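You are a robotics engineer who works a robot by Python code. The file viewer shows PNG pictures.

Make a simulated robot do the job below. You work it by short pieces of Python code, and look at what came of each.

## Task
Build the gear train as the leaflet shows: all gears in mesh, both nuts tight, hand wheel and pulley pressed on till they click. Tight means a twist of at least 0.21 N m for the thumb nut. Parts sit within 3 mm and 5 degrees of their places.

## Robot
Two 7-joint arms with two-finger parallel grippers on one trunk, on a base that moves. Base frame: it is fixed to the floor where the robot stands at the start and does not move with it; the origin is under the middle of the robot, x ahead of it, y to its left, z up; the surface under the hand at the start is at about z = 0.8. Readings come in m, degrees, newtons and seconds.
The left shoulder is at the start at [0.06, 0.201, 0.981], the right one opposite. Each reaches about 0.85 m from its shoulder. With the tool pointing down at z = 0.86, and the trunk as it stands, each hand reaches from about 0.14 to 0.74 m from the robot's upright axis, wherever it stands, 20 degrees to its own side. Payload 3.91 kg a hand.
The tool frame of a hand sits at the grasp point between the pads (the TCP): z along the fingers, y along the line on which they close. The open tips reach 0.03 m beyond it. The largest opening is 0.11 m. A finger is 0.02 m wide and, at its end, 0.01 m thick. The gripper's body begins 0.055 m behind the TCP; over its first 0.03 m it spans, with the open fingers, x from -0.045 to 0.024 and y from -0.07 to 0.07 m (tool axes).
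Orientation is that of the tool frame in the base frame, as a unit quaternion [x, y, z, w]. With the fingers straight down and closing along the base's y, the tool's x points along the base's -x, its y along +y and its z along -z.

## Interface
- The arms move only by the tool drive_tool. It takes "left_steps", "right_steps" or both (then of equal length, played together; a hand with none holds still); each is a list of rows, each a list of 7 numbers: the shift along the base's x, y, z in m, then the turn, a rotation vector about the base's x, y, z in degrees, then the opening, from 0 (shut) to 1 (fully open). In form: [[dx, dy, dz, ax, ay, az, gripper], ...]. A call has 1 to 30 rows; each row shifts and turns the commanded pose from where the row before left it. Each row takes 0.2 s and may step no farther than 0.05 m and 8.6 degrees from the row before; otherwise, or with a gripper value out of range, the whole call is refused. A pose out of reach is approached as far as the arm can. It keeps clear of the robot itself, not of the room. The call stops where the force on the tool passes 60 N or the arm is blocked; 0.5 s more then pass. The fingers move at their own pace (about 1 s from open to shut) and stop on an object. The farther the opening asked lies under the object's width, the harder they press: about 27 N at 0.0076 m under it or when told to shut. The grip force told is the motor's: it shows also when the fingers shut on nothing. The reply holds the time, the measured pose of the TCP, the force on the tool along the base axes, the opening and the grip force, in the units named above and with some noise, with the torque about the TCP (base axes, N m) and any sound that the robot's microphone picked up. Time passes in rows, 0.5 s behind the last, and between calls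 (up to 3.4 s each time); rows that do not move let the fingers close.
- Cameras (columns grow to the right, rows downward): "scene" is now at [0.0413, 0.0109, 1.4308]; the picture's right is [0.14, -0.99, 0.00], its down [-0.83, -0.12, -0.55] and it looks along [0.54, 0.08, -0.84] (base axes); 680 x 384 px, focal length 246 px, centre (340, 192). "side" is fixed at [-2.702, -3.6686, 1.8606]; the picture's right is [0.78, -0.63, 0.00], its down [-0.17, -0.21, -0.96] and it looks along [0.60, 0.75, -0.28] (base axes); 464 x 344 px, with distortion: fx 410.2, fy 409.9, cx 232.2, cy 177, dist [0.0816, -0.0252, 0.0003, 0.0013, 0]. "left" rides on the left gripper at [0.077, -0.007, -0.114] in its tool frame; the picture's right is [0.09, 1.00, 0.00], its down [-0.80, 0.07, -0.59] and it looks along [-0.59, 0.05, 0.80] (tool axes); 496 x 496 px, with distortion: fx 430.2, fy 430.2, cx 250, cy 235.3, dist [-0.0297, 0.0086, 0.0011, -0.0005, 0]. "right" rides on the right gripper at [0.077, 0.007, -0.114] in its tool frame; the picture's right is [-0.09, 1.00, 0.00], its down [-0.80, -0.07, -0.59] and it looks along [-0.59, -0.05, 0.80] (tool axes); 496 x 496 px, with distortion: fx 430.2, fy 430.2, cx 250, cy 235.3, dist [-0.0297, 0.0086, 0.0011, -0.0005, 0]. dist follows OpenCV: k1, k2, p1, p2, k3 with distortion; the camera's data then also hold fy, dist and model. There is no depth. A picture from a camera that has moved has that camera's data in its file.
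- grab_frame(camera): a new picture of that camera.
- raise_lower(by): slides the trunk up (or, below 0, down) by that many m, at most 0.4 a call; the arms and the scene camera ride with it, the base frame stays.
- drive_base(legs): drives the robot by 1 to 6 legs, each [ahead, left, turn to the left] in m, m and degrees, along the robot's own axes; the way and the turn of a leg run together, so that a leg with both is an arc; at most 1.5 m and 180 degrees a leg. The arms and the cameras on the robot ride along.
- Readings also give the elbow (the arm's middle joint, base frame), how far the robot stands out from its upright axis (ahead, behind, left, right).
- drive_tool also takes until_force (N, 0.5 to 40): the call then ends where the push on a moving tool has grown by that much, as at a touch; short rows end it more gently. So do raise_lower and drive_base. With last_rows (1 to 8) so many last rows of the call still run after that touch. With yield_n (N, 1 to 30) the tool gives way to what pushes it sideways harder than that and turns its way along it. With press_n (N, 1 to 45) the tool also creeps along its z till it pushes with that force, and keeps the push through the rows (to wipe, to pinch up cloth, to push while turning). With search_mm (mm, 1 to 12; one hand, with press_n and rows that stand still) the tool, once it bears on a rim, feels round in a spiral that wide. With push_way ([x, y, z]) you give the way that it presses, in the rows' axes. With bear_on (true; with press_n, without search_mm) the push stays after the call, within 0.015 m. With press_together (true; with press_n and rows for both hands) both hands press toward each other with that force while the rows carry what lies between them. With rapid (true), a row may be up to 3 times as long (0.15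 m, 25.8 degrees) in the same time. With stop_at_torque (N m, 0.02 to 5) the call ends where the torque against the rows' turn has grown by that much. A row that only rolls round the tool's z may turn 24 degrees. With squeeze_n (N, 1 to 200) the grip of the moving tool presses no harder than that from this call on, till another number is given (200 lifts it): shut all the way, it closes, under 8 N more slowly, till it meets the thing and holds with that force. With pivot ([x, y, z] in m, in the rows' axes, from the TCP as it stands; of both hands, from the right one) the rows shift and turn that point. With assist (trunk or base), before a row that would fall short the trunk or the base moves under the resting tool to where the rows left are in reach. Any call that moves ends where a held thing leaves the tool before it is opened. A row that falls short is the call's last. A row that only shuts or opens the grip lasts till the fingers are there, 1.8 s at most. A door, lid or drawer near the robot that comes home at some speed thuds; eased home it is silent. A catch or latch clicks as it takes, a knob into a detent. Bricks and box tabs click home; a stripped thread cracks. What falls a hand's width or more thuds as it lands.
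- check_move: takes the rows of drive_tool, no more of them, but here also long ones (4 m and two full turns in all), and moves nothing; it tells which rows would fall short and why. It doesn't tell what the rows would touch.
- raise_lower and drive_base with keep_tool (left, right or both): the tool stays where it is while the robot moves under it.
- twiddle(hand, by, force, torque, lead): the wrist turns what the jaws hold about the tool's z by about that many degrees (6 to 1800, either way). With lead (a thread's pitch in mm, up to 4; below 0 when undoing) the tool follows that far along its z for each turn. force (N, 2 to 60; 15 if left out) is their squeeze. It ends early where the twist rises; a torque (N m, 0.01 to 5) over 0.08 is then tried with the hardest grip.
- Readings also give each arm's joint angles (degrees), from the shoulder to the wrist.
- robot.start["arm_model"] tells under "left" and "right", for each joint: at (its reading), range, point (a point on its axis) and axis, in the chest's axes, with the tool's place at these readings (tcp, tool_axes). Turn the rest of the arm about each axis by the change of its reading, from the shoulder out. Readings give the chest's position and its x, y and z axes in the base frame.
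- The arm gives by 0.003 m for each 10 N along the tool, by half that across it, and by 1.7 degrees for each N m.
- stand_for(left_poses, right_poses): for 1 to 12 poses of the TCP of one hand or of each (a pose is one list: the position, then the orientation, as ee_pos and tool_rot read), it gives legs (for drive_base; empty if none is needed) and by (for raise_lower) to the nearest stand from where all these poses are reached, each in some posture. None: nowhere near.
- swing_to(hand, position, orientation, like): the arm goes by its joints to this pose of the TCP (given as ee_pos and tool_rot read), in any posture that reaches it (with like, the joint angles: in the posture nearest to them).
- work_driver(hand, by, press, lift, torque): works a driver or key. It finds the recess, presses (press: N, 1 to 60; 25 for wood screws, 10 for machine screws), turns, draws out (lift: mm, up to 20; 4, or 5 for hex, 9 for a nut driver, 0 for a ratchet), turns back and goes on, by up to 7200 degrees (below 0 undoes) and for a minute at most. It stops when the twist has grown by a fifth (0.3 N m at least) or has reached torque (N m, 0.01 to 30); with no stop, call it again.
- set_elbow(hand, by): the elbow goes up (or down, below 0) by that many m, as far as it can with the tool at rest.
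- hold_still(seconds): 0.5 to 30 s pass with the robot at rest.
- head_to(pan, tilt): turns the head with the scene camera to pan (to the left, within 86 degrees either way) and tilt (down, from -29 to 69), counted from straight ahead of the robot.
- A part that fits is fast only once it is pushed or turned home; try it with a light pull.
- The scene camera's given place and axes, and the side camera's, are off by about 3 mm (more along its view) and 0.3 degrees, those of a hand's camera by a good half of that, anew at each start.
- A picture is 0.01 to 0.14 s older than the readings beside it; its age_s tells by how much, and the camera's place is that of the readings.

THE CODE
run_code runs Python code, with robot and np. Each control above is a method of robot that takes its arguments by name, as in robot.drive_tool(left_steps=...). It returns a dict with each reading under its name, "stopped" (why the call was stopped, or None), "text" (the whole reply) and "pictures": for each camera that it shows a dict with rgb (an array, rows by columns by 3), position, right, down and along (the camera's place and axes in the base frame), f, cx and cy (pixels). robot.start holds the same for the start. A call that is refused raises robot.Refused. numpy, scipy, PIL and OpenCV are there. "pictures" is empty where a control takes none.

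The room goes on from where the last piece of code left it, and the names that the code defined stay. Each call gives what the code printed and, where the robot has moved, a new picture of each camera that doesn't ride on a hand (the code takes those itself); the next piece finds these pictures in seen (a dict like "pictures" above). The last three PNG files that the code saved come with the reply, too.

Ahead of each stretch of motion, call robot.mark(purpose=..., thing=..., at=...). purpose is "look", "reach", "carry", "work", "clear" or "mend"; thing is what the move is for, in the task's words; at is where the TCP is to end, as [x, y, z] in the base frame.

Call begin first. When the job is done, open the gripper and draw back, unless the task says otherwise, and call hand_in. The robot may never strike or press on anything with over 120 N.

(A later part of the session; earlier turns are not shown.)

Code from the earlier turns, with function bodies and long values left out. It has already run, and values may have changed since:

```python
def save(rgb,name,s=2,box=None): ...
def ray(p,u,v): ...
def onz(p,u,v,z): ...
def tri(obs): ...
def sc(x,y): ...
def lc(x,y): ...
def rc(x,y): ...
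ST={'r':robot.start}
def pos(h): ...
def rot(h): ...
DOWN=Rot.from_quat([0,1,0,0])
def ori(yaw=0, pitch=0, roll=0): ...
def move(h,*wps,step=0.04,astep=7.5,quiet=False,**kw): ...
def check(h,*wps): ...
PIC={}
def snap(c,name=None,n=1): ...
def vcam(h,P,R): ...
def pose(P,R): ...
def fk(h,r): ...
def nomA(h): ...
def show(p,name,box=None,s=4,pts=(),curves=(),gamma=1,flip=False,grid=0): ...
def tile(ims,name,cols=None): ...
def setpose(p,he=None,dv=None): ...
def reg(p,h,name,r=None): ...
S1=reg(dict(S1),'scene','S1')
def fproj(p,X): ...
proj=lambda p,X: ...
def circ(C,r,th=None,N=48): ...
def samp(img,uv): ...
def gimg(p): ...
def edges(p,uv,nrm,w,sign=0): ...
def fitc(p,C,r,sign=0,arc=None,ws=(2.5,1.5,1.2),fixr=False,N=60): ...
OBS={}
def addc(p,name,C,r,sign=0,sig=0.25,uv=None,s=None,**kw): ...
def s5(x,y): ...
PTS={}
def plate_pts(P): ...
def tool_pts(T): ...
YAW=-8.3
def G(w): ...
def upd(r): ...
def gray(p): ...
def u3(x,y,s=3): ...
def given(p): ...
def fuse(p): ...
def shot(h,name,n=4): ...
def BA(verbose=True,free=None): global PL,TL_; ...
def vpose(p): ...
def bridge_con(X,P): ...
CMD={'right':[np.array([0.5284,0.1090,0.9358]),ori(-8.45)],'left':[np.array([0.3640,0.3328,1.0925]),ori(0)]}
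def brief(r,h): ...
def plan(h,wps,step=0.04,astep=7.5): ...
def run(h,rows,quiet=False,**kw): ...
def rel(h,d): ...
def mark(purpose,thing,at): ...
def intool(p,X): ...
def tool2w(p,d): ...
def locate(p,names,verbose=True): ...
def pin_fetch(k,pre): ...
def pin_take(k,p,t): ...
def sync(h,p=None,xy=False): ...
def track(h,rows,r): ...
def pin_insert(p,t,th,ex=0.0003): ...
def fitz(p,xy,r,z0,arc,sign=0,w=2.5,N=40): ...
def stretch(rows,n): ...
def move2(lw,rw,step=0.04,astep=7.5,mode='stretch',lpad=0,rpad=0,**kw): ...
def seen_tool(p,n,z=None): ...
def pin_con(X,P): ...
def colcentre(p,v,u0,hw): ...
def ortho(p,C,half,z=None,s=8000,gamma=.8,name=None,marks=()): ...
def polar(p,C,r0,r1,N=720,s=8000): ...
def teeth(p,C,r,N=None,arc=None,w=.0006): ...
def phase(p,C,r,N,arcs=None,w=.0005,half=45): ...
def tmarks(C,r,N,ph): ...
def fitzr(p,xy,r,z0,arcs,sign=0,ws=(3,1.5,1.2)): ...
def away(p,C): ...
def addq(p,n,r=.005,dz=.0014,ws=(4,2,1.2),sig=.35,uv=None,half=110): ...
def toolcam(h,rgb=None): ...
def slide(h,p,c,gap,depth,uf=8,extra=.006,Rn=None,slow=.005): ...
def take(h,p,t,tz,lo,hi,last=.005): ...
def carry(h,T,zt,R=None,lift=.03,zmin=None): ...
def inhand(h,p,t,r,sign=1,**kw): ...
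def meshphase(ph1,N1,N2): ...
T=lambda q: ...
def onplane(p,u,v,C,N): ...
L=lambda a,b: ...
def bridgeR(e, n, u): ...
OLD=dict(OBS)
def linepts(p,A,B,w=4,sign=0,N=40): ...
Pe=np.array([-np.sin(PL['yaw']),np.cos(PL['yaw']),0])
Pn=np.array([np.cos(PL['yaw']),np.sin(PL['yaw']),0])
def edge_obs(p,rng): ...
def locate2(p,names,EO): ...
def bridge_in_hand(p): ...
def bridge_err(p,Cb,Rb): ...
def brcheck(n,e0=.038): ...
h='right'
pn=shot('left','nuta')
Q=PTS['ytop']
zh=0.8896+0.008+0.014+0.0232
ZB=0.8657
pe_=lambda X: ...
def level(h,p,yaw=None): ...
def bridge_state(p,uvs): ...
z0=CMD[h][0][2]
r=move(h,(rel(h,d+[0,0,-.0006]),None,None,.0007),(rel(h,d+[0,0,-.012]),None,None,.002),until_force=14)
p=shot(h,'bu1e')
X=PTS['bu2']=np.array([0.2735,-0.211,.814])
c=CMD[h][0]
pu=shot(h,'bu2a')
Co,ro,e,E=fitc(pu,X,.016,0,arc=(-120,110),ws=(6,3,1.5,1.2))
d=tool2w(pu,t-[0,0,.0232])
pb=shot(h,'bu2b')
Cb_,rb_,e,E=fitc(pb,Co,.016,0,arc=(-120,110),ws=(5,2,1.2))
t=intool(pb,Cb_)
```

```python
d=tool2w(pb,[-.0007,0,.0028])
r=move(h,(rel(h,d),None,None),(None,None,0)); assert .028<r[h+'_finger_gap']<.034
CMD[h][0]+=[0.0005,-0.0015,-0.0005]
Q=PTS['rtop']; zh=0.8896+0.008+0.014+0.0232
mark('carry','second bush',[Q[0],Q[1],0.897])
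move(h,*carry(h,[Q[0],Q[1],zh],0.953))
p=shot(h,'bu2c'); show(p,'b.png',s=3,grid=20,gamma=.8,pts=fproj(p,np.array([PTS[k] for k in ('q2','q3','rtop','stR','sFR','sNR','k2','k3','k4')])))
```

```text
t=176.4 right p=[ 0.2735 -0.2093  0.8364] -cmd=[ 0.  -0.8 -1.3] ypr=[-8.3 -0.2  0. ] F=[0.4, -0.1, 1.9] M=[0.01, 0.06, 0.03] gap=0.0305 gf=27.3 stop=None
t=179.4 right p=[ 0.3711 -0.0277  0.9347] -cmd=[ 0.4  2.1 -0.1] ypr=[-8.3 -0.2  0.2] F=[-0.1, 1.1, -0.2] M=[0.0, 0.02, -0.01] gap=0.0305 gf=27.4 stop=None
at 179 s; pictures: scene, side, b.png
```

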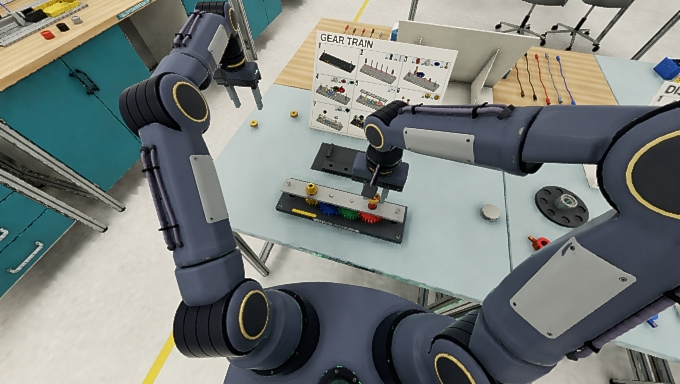

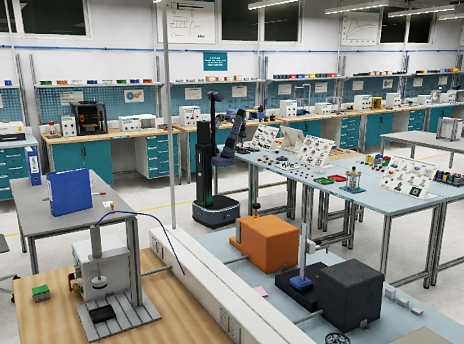

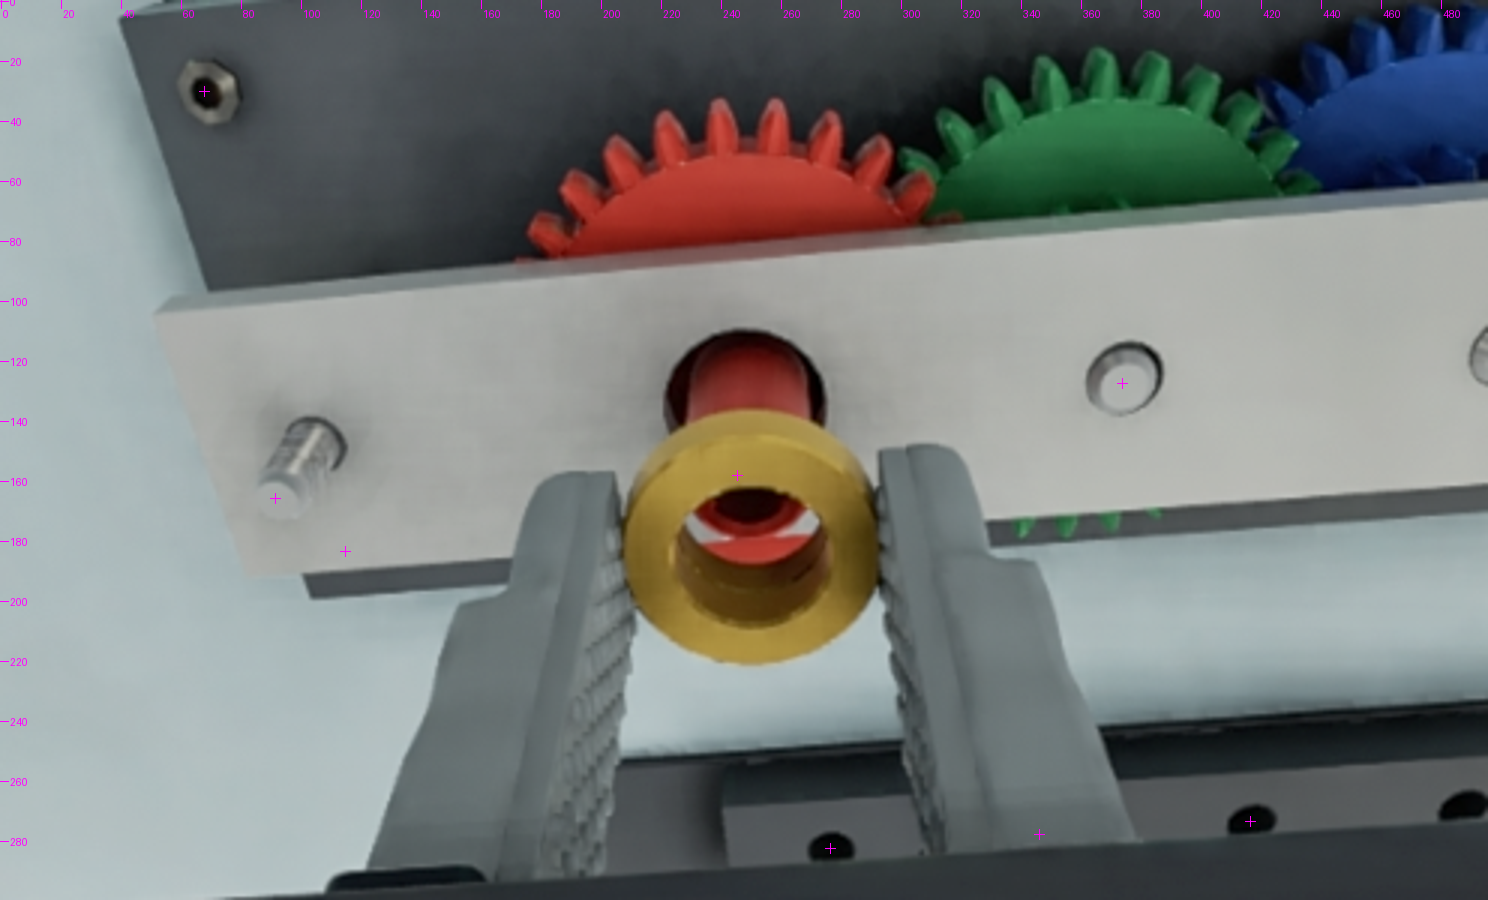

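```python
ims=[addc(p,'sNR',PTS['sNR'],.0023,1,ws=(3,2,1.2)),addc(p,'k2',PTS['k2'],.0055,1,ws=(3,2,1.2),arc=(50,290),sig=.4),addc(p,'k4',PTS['k4'],.0055,1,ws=(3,2,1.2),arc=(60,280),sig=.4)]
EO=edge_obs(p,[(1,(-0.02,0.035)),(1,(-0.172,-0.138))]); locate2(p,['sNR','k2','k4'],EO)
Hh,rh,e,E1=fitc(p,onz(p,*u3(745,405),ZB),.012,1,arc=(80,265),ws=(3,2,1.2)); Ys,ry,e,E4=fitc(p,PTS['rtop']-[0,0,.0015],.009,0,arc=(-45,30),ws=(3,2,1.2),fixr=True)
Es=bridge_state(p,[('pin3 hole',u3(1125,378),.0057,None)])
C,im=inhand(h,p,[0,0,.0225],.016,0,ws=(4,2,1.2),arc=[(-50,50),(120,240)])
print('hole',pe_(Hh),rh,'shaft',pe_(Ys)); th,ts=intool(p,Hh),intool(p,Ys); print(th,ts,C,(vpose(p)[1]*DOWN.inv()).as_euler('ZYX',degrees=True))
show(p,'a.png',(80,90,440,230),4.4,curves=[E1,E4]+list(Es.values())+[E for _,E in EO]); tile(ims+[im],'b.png')
```

```text
bu2c sNR C=[ 0.3161 -0.106   0.8218] d=4.61 rms=0.07
bu2c k2 C=[0.5208 0.0591 0.8196] d=10.95 rms=0.10
bu2c k4 C=[ 0.5058 -0.0401  0.8196] d=10.75 rms=0.08
loc bu2c dv [-0.2 -0.   0.2] [-0.02  0.04  0.01] res [[-0.0, -0.1], [-0.1, -0.2], [0.2, -0.2]] true-cmd [-0.   1.8 -0.2] cost 1.4
pin3 hole [  0.49 -26.89] 0.15
in hand [ 0.0003 -0.0001  0.0225] 31.9 0.12
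hole [  0.37 -83.7 ] 0.012054105602591196 shaft [ -0.43 -85.33]
[-0.0006 -0.0011  0.0689] [ 0.0002 -0.0027  0.0467] [ 0.0003 -0.0001  0.0225] [-8.3312 -0.0683  0.1578]
at 179 s; pictures: a.png, b.png
```

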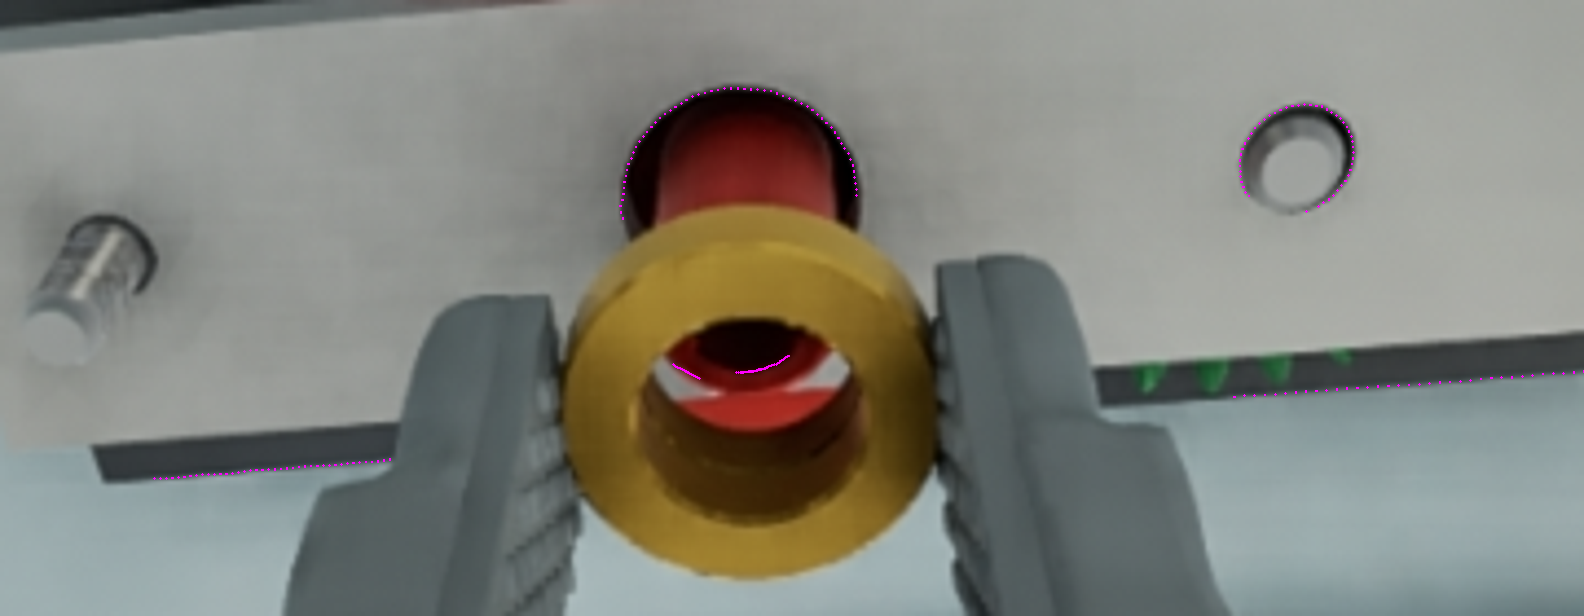

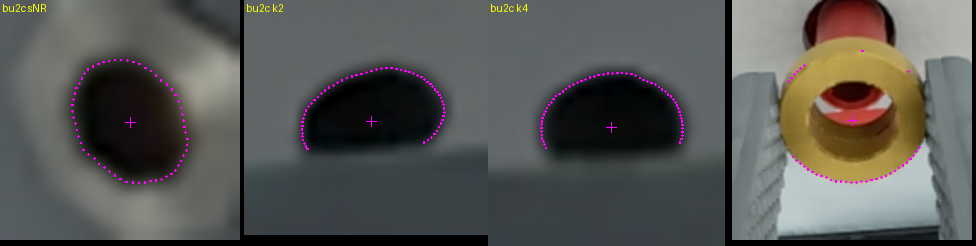

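```python
Ys,ry,e,E4=fitc(p,onz(p,249.5,159.5,0.8879),.009,0,arc=[(-58,-25),(10,42)],ws=(2,1.2,1.2),fixr=True); print(pe_(Ys),e,intool(p,Ys))
show(p,'a.png',(215,140,285,200),10,curves=[E4])
assert np.linalg.norm((Ys-Hh)[:2])<.0015
P,R=vpose(p); off=R.apply(C+[0,0,.012])
tgt1=0.6*Ys+0.4*Hh; tgt2=0.2*Ys+0.8*Hh
d1=(tgt1-(P+off))*[1,1,0]; d2=(tgt2-(P+off))*[1,1,0]; gap=(P+R.apply(C))[2]-0.014-0.8896; tot=(P+R.apply(C))[2]-0.008-ZB; print(d1,d2,gap,tot)
z0=CMD[h][0][2]
r=move(h,(rel(h,d1+[0,0,-gap+.003]),None,None,.003),(rel(h,d1+[0,0,-gap-.005]),None,None,.0028),(rel(h,d2+[0,0,-tot+.009]),None,None,.004),(rel(h,d2+[0,0,-tot-.007]),None,None,.0022),until_force=12); print('travel',z0-CMD[h][0][2],tot)
p=shot(h,'bu2d'); show(p,'b.png',s=3,grid=20,gamma=.8)
```

```text
[  1.23 -83.26] 0.12920871367891681 [-0.0015 -0.0006  0.0467]
[ 0.0013 -0.0009 -0.    ] [ 0.0009 -0.001  -0.    ] 0.008479110534521994 0.03837911053452192
t=183.2 right p=[ 0.3726 -0.0293  0.8979] -cmd=[ 1.   1.5 -0. ] ypr=[-8.3 -0.1  0.1] F=[0.1, -1.3, 1.3] M=[-0.09, 0.02, 0.02] gap=0.0306 gf=27.2 stop=stopped in row 16 (right hand): the force on the tool changed by as much as was asked; the commanded pose now lies on the row's line, as far along as the tool got
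   > stopped in row 16 (right hand): the force on the tool changed by as much as was asked; the commanded pose now lies on the row's line, as far along as the tool got
travel 0.036879110534521864 0.03837911053452192
at 183 s; pictures: scene, side, a.png, b.png
```

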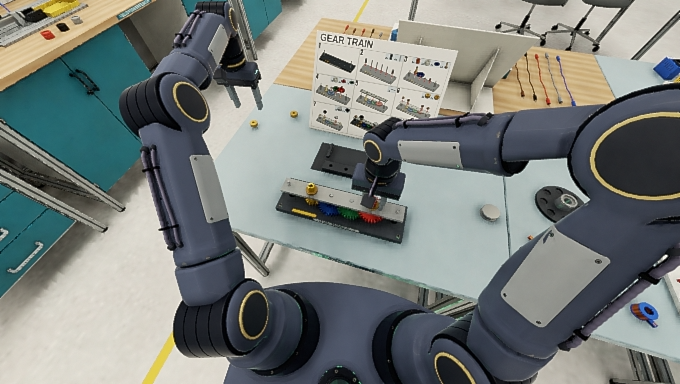

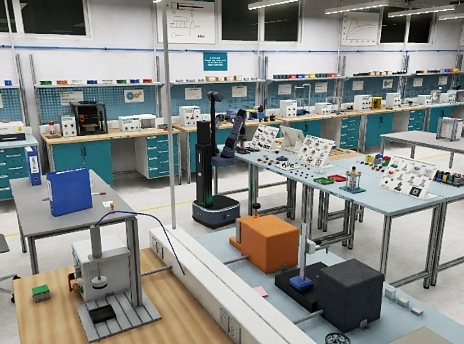

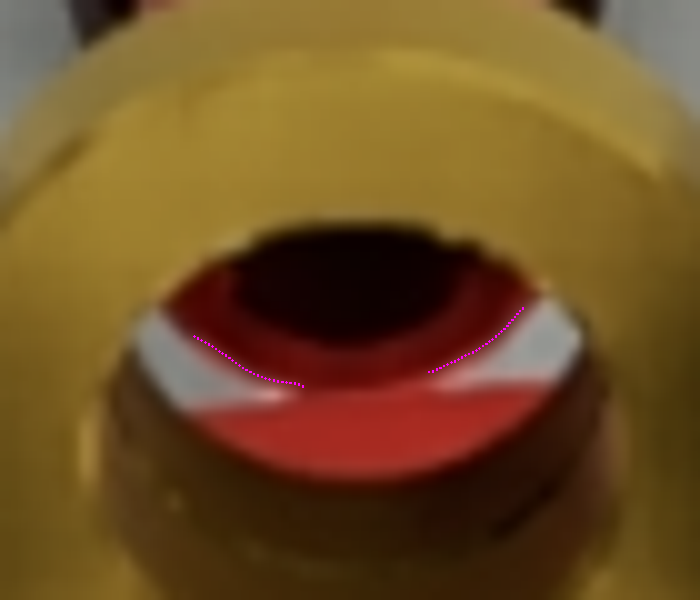

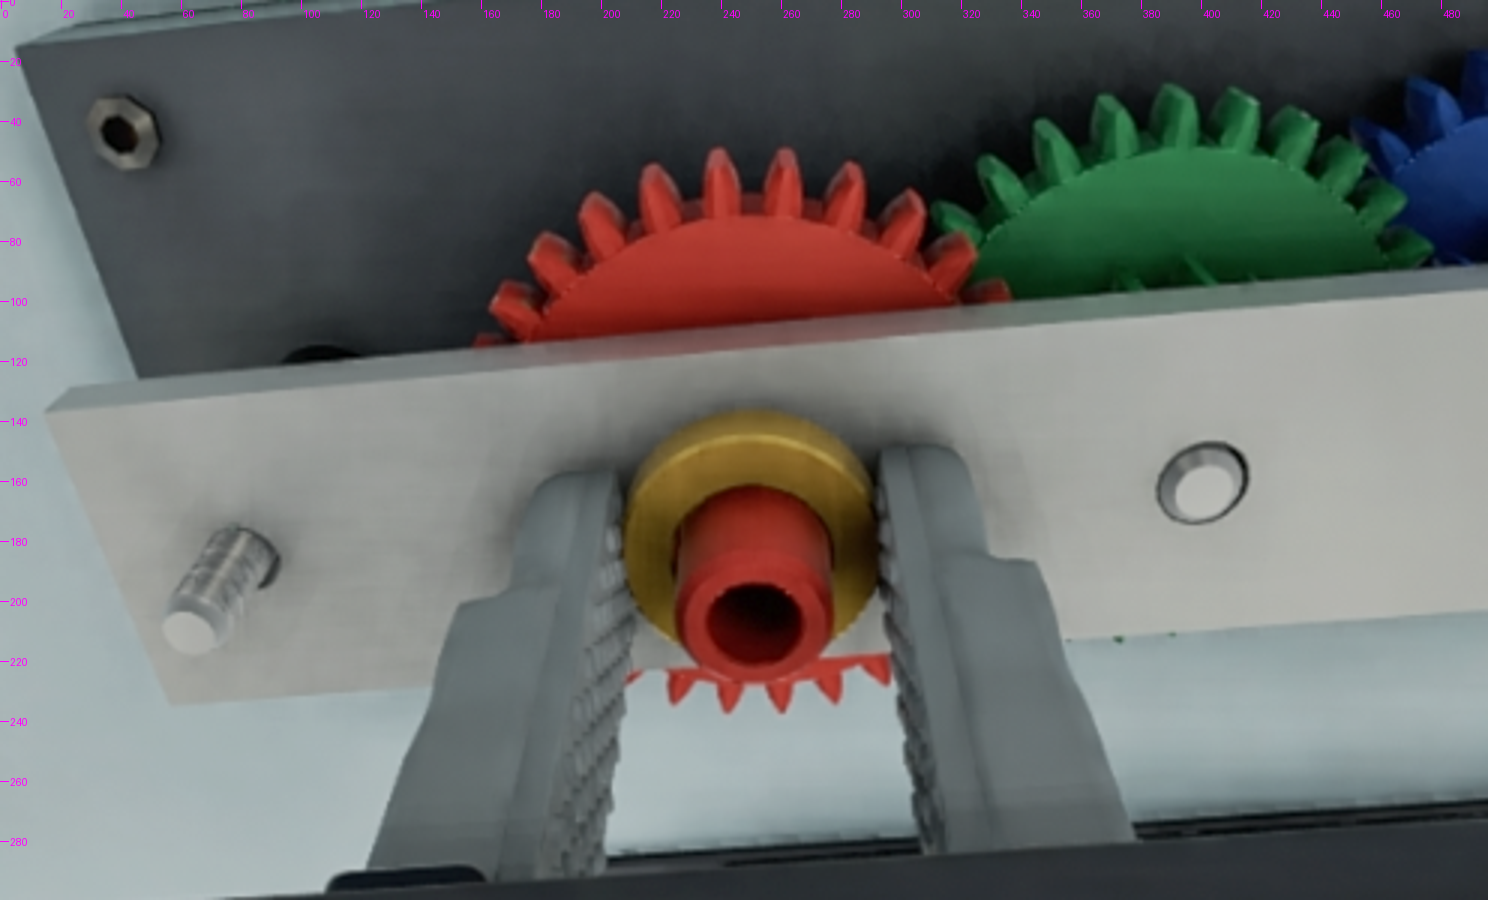

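```python
s=shot('scene','S5',4); sd=snap('side',None,6); sd={**sd,'position':np.array(sd['position']),'right':np.array(sd['right']),'down':np.array(sd['down']),'along':np.array(sd['along'])}
gr=[]
for x in (.10,.15,.20,.25): gr.append(fproj(s,np.array([[x,y,.80] for y in np.arange(-.3,.301,.02)])))
show(s,'a.png',(180,230,520,384),4.5,curves=gr,pts=fproj(s,np.array([[.2,y,.8] for y in (-.2,-.1,0,.1,.2)])),gamma=.7)
pts=[[x,-.24,z] for x in (-.1,0,.1,.2) for z in (.7,.75,.8)]
show(sd,'b.png',(185,125,265,235),12,pts=fproj(sd,np.array(pts)),gamma=.7)
print(ST['r']['text'])
im=addc(pn,'nut1',0.814,.0042,1,uv=u3(932,547)); print(tri([(pn,*OBS[('nuta','nut1')][:2]),(S1,*OLD[('S1','nut1')][:2])]))
```

```text
time: 183.2
left_ee_pos: [0.6203, 0.37, 0.9699]
left_tool_rot: [0.0, 1.0, -0.004, 0.0]
left_force: [0.4, -0.9, 0.6]
left_moment: [-0.01, -0.03, -0.02]
left_finger_gap: 0.0593
left_grip_force: 0.0
left_joint angles: [9.3, 48.7, -0.4, 37.9, -19.1, 89.9, -10.1]
left_elbow: [0.3108, 0.314, 1.1786]
right_ee_pos: [0.3726, -0.0293, 0.8979]
right_tool_rot: [0.072, 0.997, 0.001, 0.001]
right_force: [0.1, -1.3, 1.3]
right_moment: [-0.09, 0.02, 0.02]
right_finger_gap: 0.0306
right_grip_force: 27.2
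right_joint angles: [-31.7, 29.8, 1.9, 109.9, -22.1, 53.6, 56.9]
right_elbow: [0.202, -0.2213, 1.2891]
right joints allow a turn about the tool's z of: [190.0, -260.0]
trunk travel left (down, up): [-0.426, 0.164]
robot x, y, heading: [0.0007, -0.0035, 0.0]
stands out: [0.665, 0.287, 0.427, 0.296]
chest position: [0.0018, -0.0, 0.9817]
chest axes: [[1.0, 0.0, -0.0021], [0.0, 1.0, -0.0007], [0.0021, 0.0007, 1.0]]
head pan, tilt: [8.3, 56.7]
stopped in row 16 (right hand): the force on the tool changed by as much as was asked; the commanded pose now lies on the row's line, as far along as the tool got
nuta nut1 C=[0.6906 0.4205 0.814 ] d=8.62 rms=0.06
(array([0.69  , 0.4207, 0.8145]), [0.4, 0.4])
at 183 s; pictures: a.png, b.png
```

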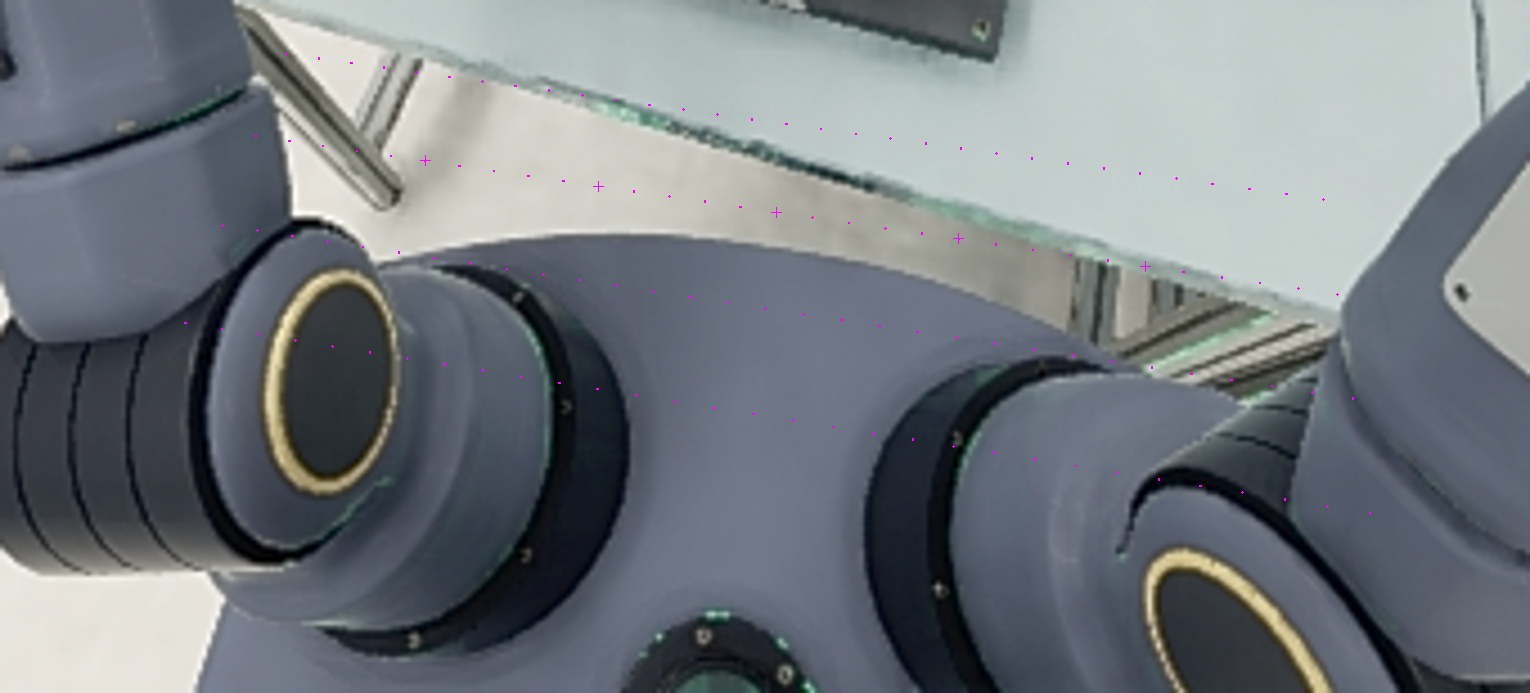

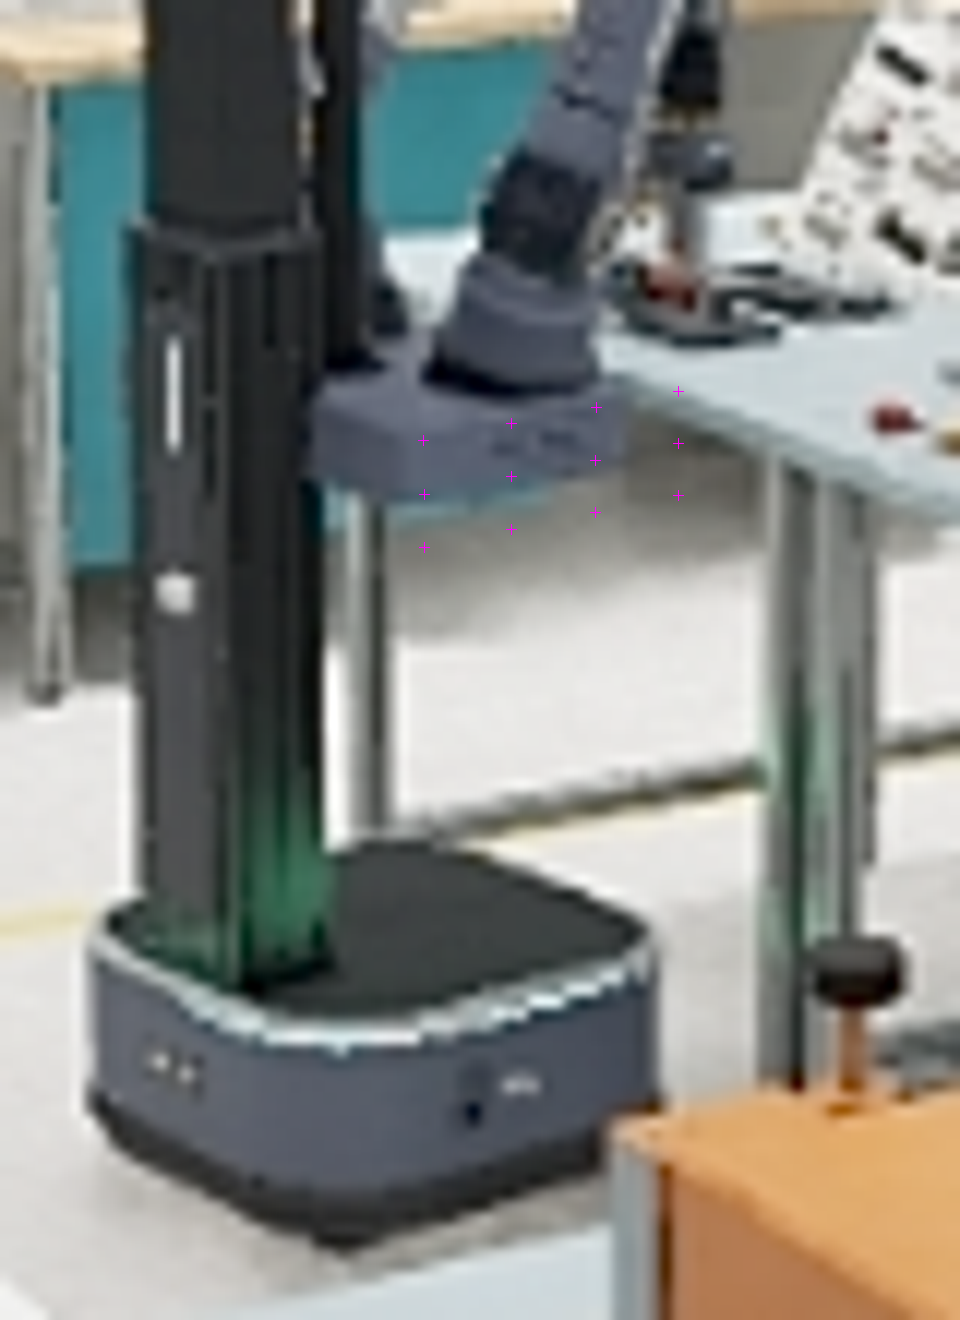

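```python
def bearing(p,u,v): o,d=ray(p,u,v); return o[:2],d[:2]/np.linalg.norm(d[:2])
def cross2(a,b):
    t=np.linalg.solve(np.array([a[1],-b[1]]).T,b[0]-a[0]); return a[0]+t[0]*a[1]
S=lambda x,y:(180+x/4.5,230+y/4.5); D=lambda x,y:(185+x/12,125+y/12)
print('right leg',cross2(bearing(s,*S(1073,280)),bearing(sd,*D(762,800))),cross2(bearing(s,*S(1117,290)),bearing(sd,*D(810,800))))
print('left leg foot',onz(s,*S(388,200),0.0),cross2(bearing(s,*S(330,130)),bearing(sd,*D(370,700))))
for q in ((655,1110),(345,1245),(90,1110),(560,1160)): print('base',onz(sd,*D(*q),0.03))
print('edge',[round(float(onz(s,*S(*q),0.80)@Pn),3) for q in ((430,50),(800,150),(1250,285))])
def basepoly(x,y,th,a=.27,b=.255,r=.12):
    P=[]
    for sx,sy,a0 in ((1,1,0),(-1,1,90),(-1,-1,180),(1,-1,270)):
        for t in np.radians(np.linspace(a0,a0+90,8)): P.append([sx*(a-r)+r*np.cos(t),sy*(b-r)+r*np.sin(t)])
    c,s_=np.cos(np.radians(th)),np.sin(np.radians(th)); return np.array(P)@np.array([[c,s_],[-s_,c]])+[x,y]
B=basepoly(0,0,0); show(sd,'b.png',(185,170,285,245),12,curves=[fproj(sd,np.c_[B,np.full(len(B),z)]) for z in (.05,.24)],gamma=.7)
```

```text
right leg [ 0.2841 -0.2768] [ 0.2949 -0.3339]
left leg foot [0.3454 0.4734 0.    ] [0.1774 0.2112]
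base [ 0.2616 -0.1456  0.03  ]
base [-0.1814 -0.2235  0.03  ]
base [-0.1775  0.2103  0.03  ]
base [ 0.1053 -0.188   0.03  ]
edge [0.229, 0.234, 0.233]
at 183 s; pictures: b.png
```

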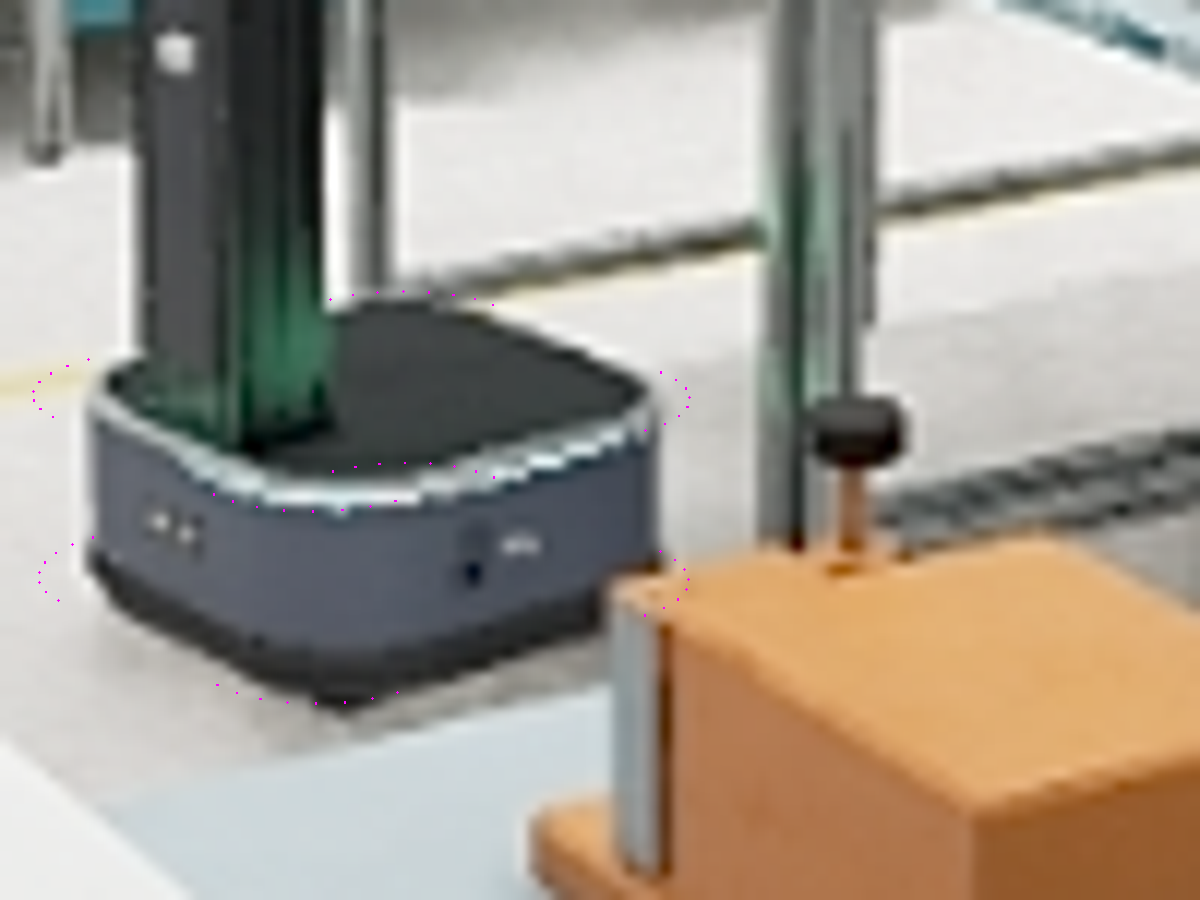

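```python
print('leaflet corner',onz(pn,*u3(105,513),0.80),onz(pn,*u3(105,513),0.80)@Pe, np.array([0.7634,0.2879,0])@Pe)
mark('clear','second bush',rel('right',[0,0,0.12]))
move('right',(None,None,G(.052)),quiet=True)
r=upd(robot.raise_lower(by=0.12)); print(r['stopped'],r['chest position'],r['left_ee_pos'],r['right_ee_pos'])
pr_=shot('right','top1'); show(pr_,'a.png',s=3,grid=20,gamma=.8)
sd2=snap('side',None,4); show(sd2,'b.png',(185,110,285,200),10)
```

```text
leaflet corner [0.7076 0.2171 0.8   ] 0.3189257591875915 0.3971467732741473
None [0.0026, 0.0005, 1.1018] [0.6212, 0.3714, 1.0893] [0.3732, -0.0283, 1.0172]
at 186 s; pictures: scene, side, a.png, b.png
```

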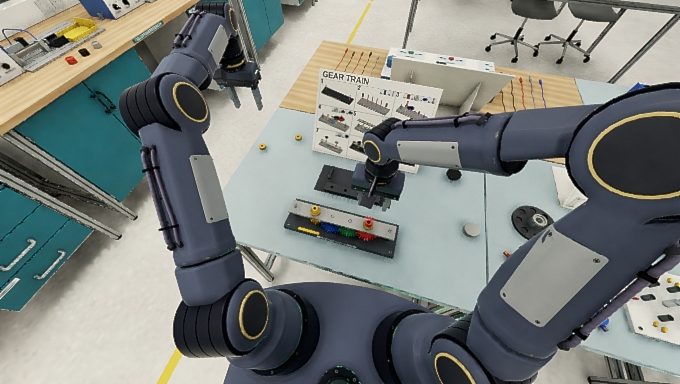

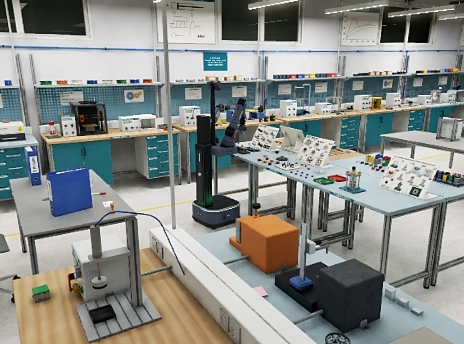

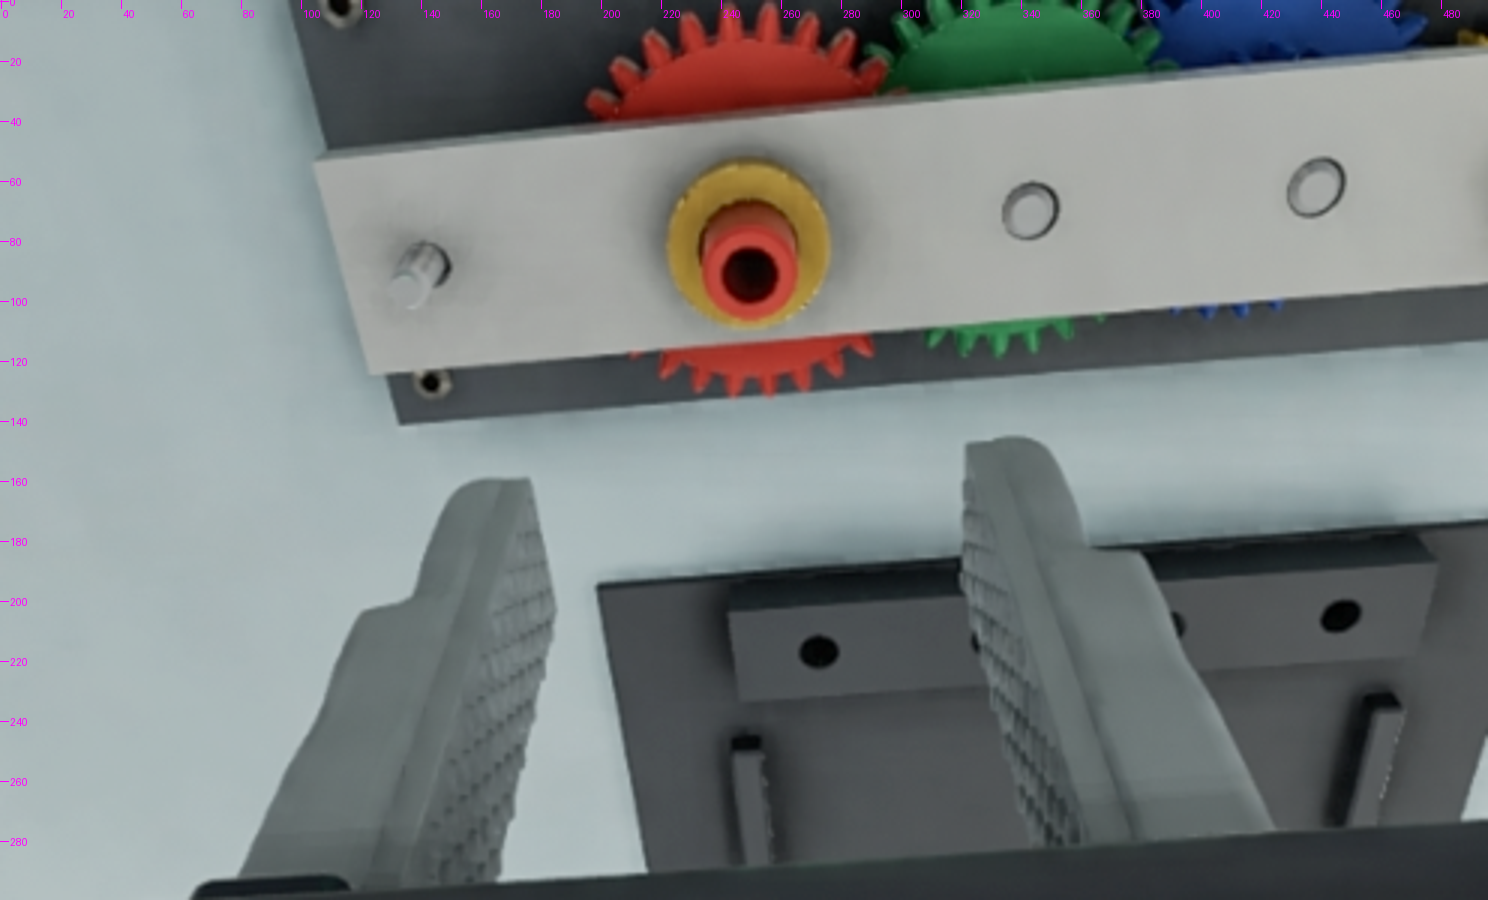

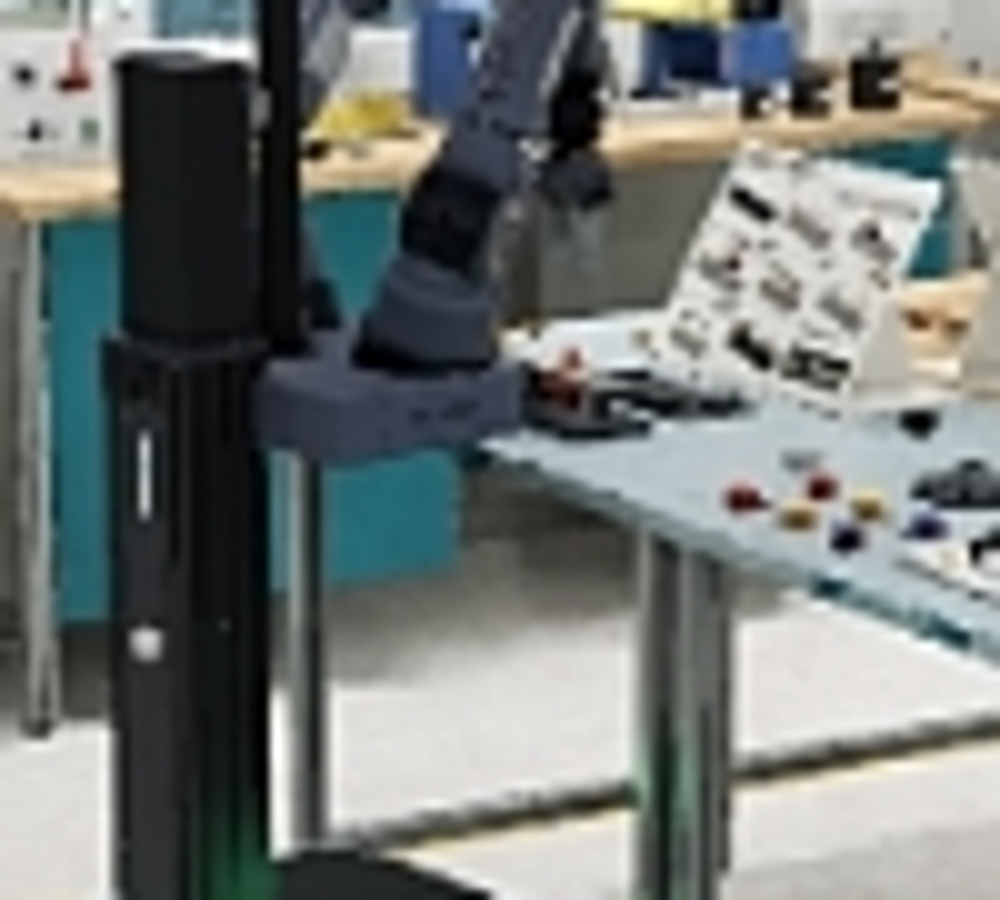

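```python
mark('reach','thumb nut',[0.745,0.29,1.09])
r=upd(robot.drive_base(legs=[[0.073,0.026,-9.0]])); print(r['text'])
for hh in ('left','right'): CMD[hh]=[pos(hh),rot(hh)]
pl=shot('left','nutb'); pr_=shot('right','top2'); s=shot('scene','S6',6)
show(pl,'a.png',s=2,grid=20,pts=fproj(pl,np.array([[0.7634,0.2879,.8145],[.69,.4207,.8145]])))
show(pr_,'b.png',s=2,grid=20,pts=fproj(pr_,np.array([PTS[k] for k in ('k1','k2','k3','k4','sFR')])))
show(s,'c.png',(180,80,520,300),4,pts=fproj(s,np.array([[0.7634,0.2879,.8145],[.69,.4207,.8145]]+[PTS[k] for k in ('sNL','sNR','k1','k4','ytop','rtop')])))
```

```text
time: 187.6
left_ee_pos: [0.7438, 0.2948, 1.0904]
left_tool_rot: [0.074, 0.997, -0.003, 0.0]
left_force: [-0.1, 0.0, -0.3]
left_moment: [-0.01, 0.02, -0.03]
left_finger_gap: 0.0593
left_grip_force: 0.1
left_joint angles: [9.4, 48.6, -0.2, 38.2, -19.3, 89.8, -10.0]
left_elbow: [0.4296, 0.2898, 1.2981]
right_ee_pos: [0.4386, -0.0639, 1.0169]
right_tool_rot: [0.148, 0.989, 0.0, 0.0]
right_force: [-0.3, 0.2, -0.1]
right_moment: [0.03, 0.0, -0.04]
right_finger_gap: 0.0518
right_grip_force: 0.1
right_joint angles: [-31.8, 29.9, 1.8, 109.8, -22.0, 53.6, 56.9]
right_elbow: [0.2449, -0.2247, 1.4096]
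trunk travel left (down, up): [-0.546, 0.044]
robot x, y, heading: [0.0734, 0.0217, -8.7]
stands out: [0.665, 0.287, 0.428, 0.296]
chest position: [0.0763, 0.0209, 1.1025]
chest axes: [[0.9887, -0.1502, -0.0021], [0.1502, 0.9887, -0.0007], [0.0021, 0.0004, 1.0]]
head pan, tilt: [8.3, 56.7]
at 188 s; pictures: scene, side, a.png, b.png, c.png
```

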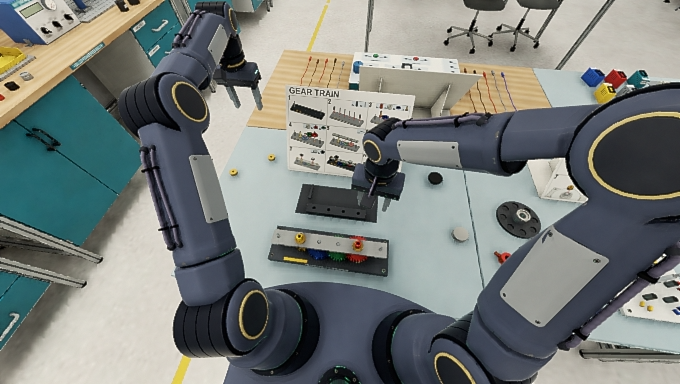

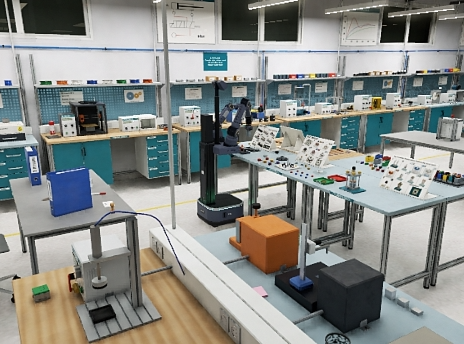

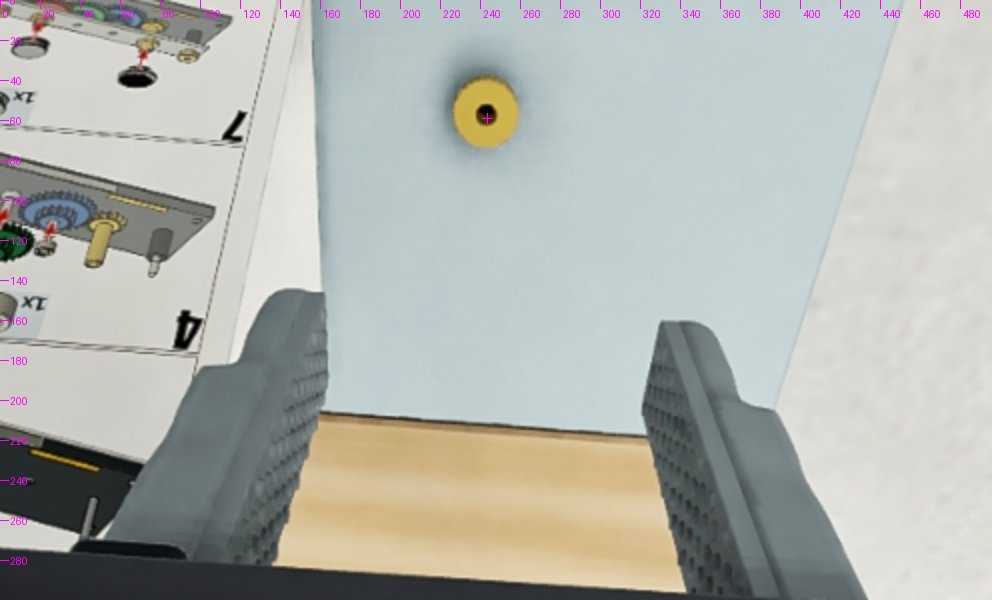

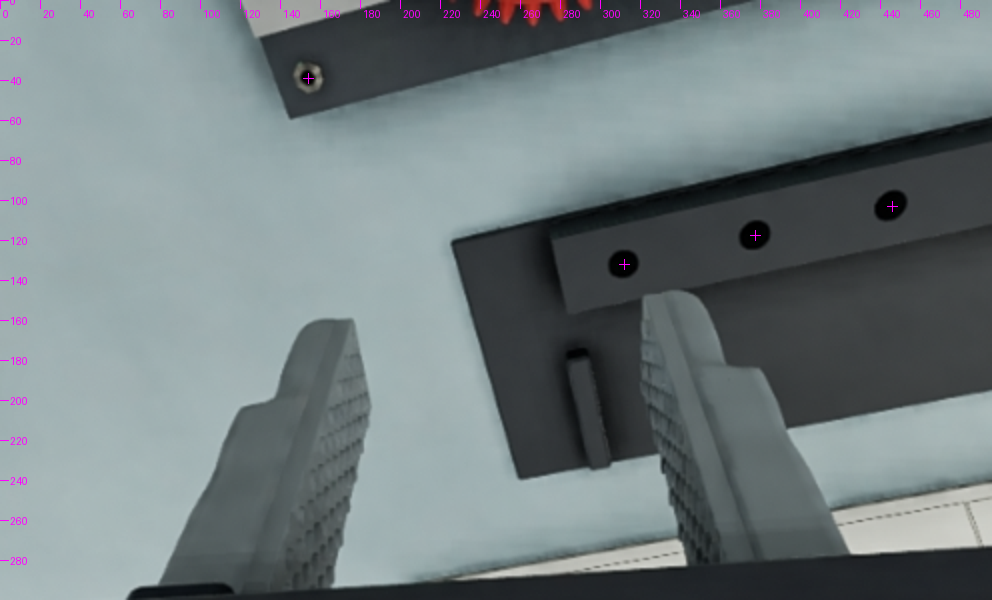

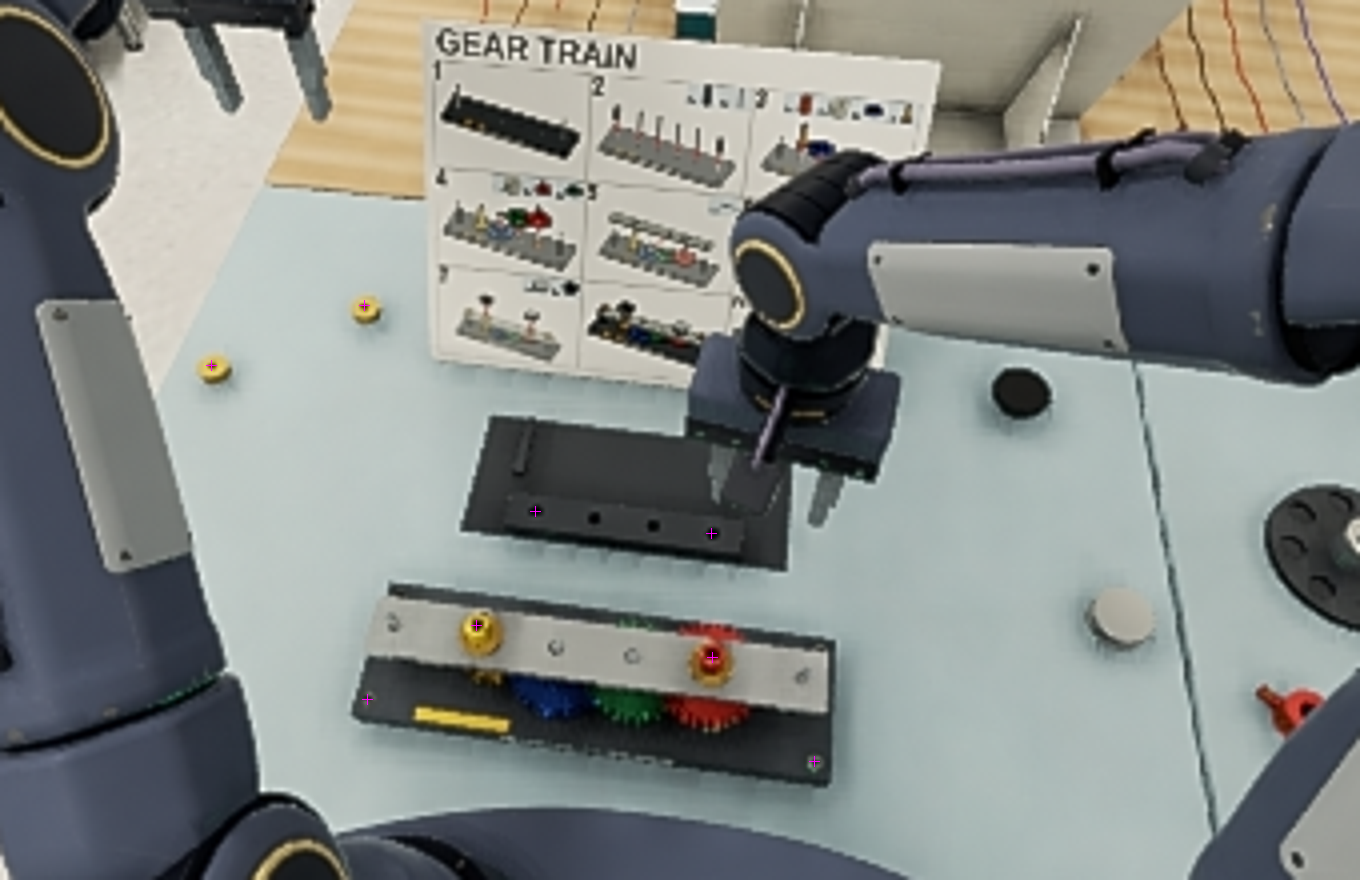

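```python
im=addc(pl,'nut2',0.8145,.0043,1,uv=(243,57.5)); N2=onz(pl,*OBS[('nutb','nut2')][:2],.8145); Wh=np.array([0.6446,-0.3272,0.825])
lw=[([N2[0]-.003,N2[1]+.003,0.975],ori(-98.5),G(.05)),([N2[0],N2[1],0.885],None,None,.03),([N2[0],N2[1],0.868],None,None,.008)]
check('left',*lw,([N2[0],N2[1],0.835],None,None),([0.55,0.2,0.96],ori(-50),None),([*PTS['stR'][:2],0.93],ori(-30),None),([*PTS['stR'][:2],0.90],ori(-30),None))
mark('reach','thumb nut',[N2[0],N2[1],0.8365])
r=move2(lw,[([Wh[0]-.03,Wh[1]+.01,0.96],ori(YAW),G(.08)),([Wh[0],Wh[1],0.90],None,None,.02),([Wh[0],Wh[1],0.885],None,None,.008)])
pn2=shot('left','nut2a'); pw=shot('right','wha'); show(pn2,'a.png',s=3,grid=20,gamma=.8); show(pw,'b.png',s=3,grid=20,gamma=.6)
```

```text
nutb nut2 C=[0.7617 0.2874 0.8145] d=8.49 rms=0.08
left hand would fall short: row 12, 13 (row 12: the arm would meet the other arm; short by 0.156 m and 9.0 degrees; no clear posture reaches the last pose from here; it does with the base 0.071 m ahead and 0.071 to the left; it does with the tool turned by [13.0, -8.0, 0.0] degrees about the base axes; with assist the robot looks for a place from which the rows are in reach)
t=192.8 left p=[0.7602 0.2867 0.866 ] -cmd=[-1.5 -0.7 -2. ] ypr=[-98.6   0.1  -0.1] F=[0.3, 0.4, 0.5] M=[0.05, 0.0, 0.0] gap=0.0497 gf=0.0 stop=None
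t=192.8 right p=[ 0.6444 -0.3273  0.8862] -cmd=[-0.2 -0.1  1.2] ypr=[-8.5  0.   0. ] F=[-0.3, 0.2, 0.1] M=[0.01, 0.01, 0.02] gap=0.0798 gf=0.1 stop=None
at 193 s; pictures: scene, side, a.png, b.png
```

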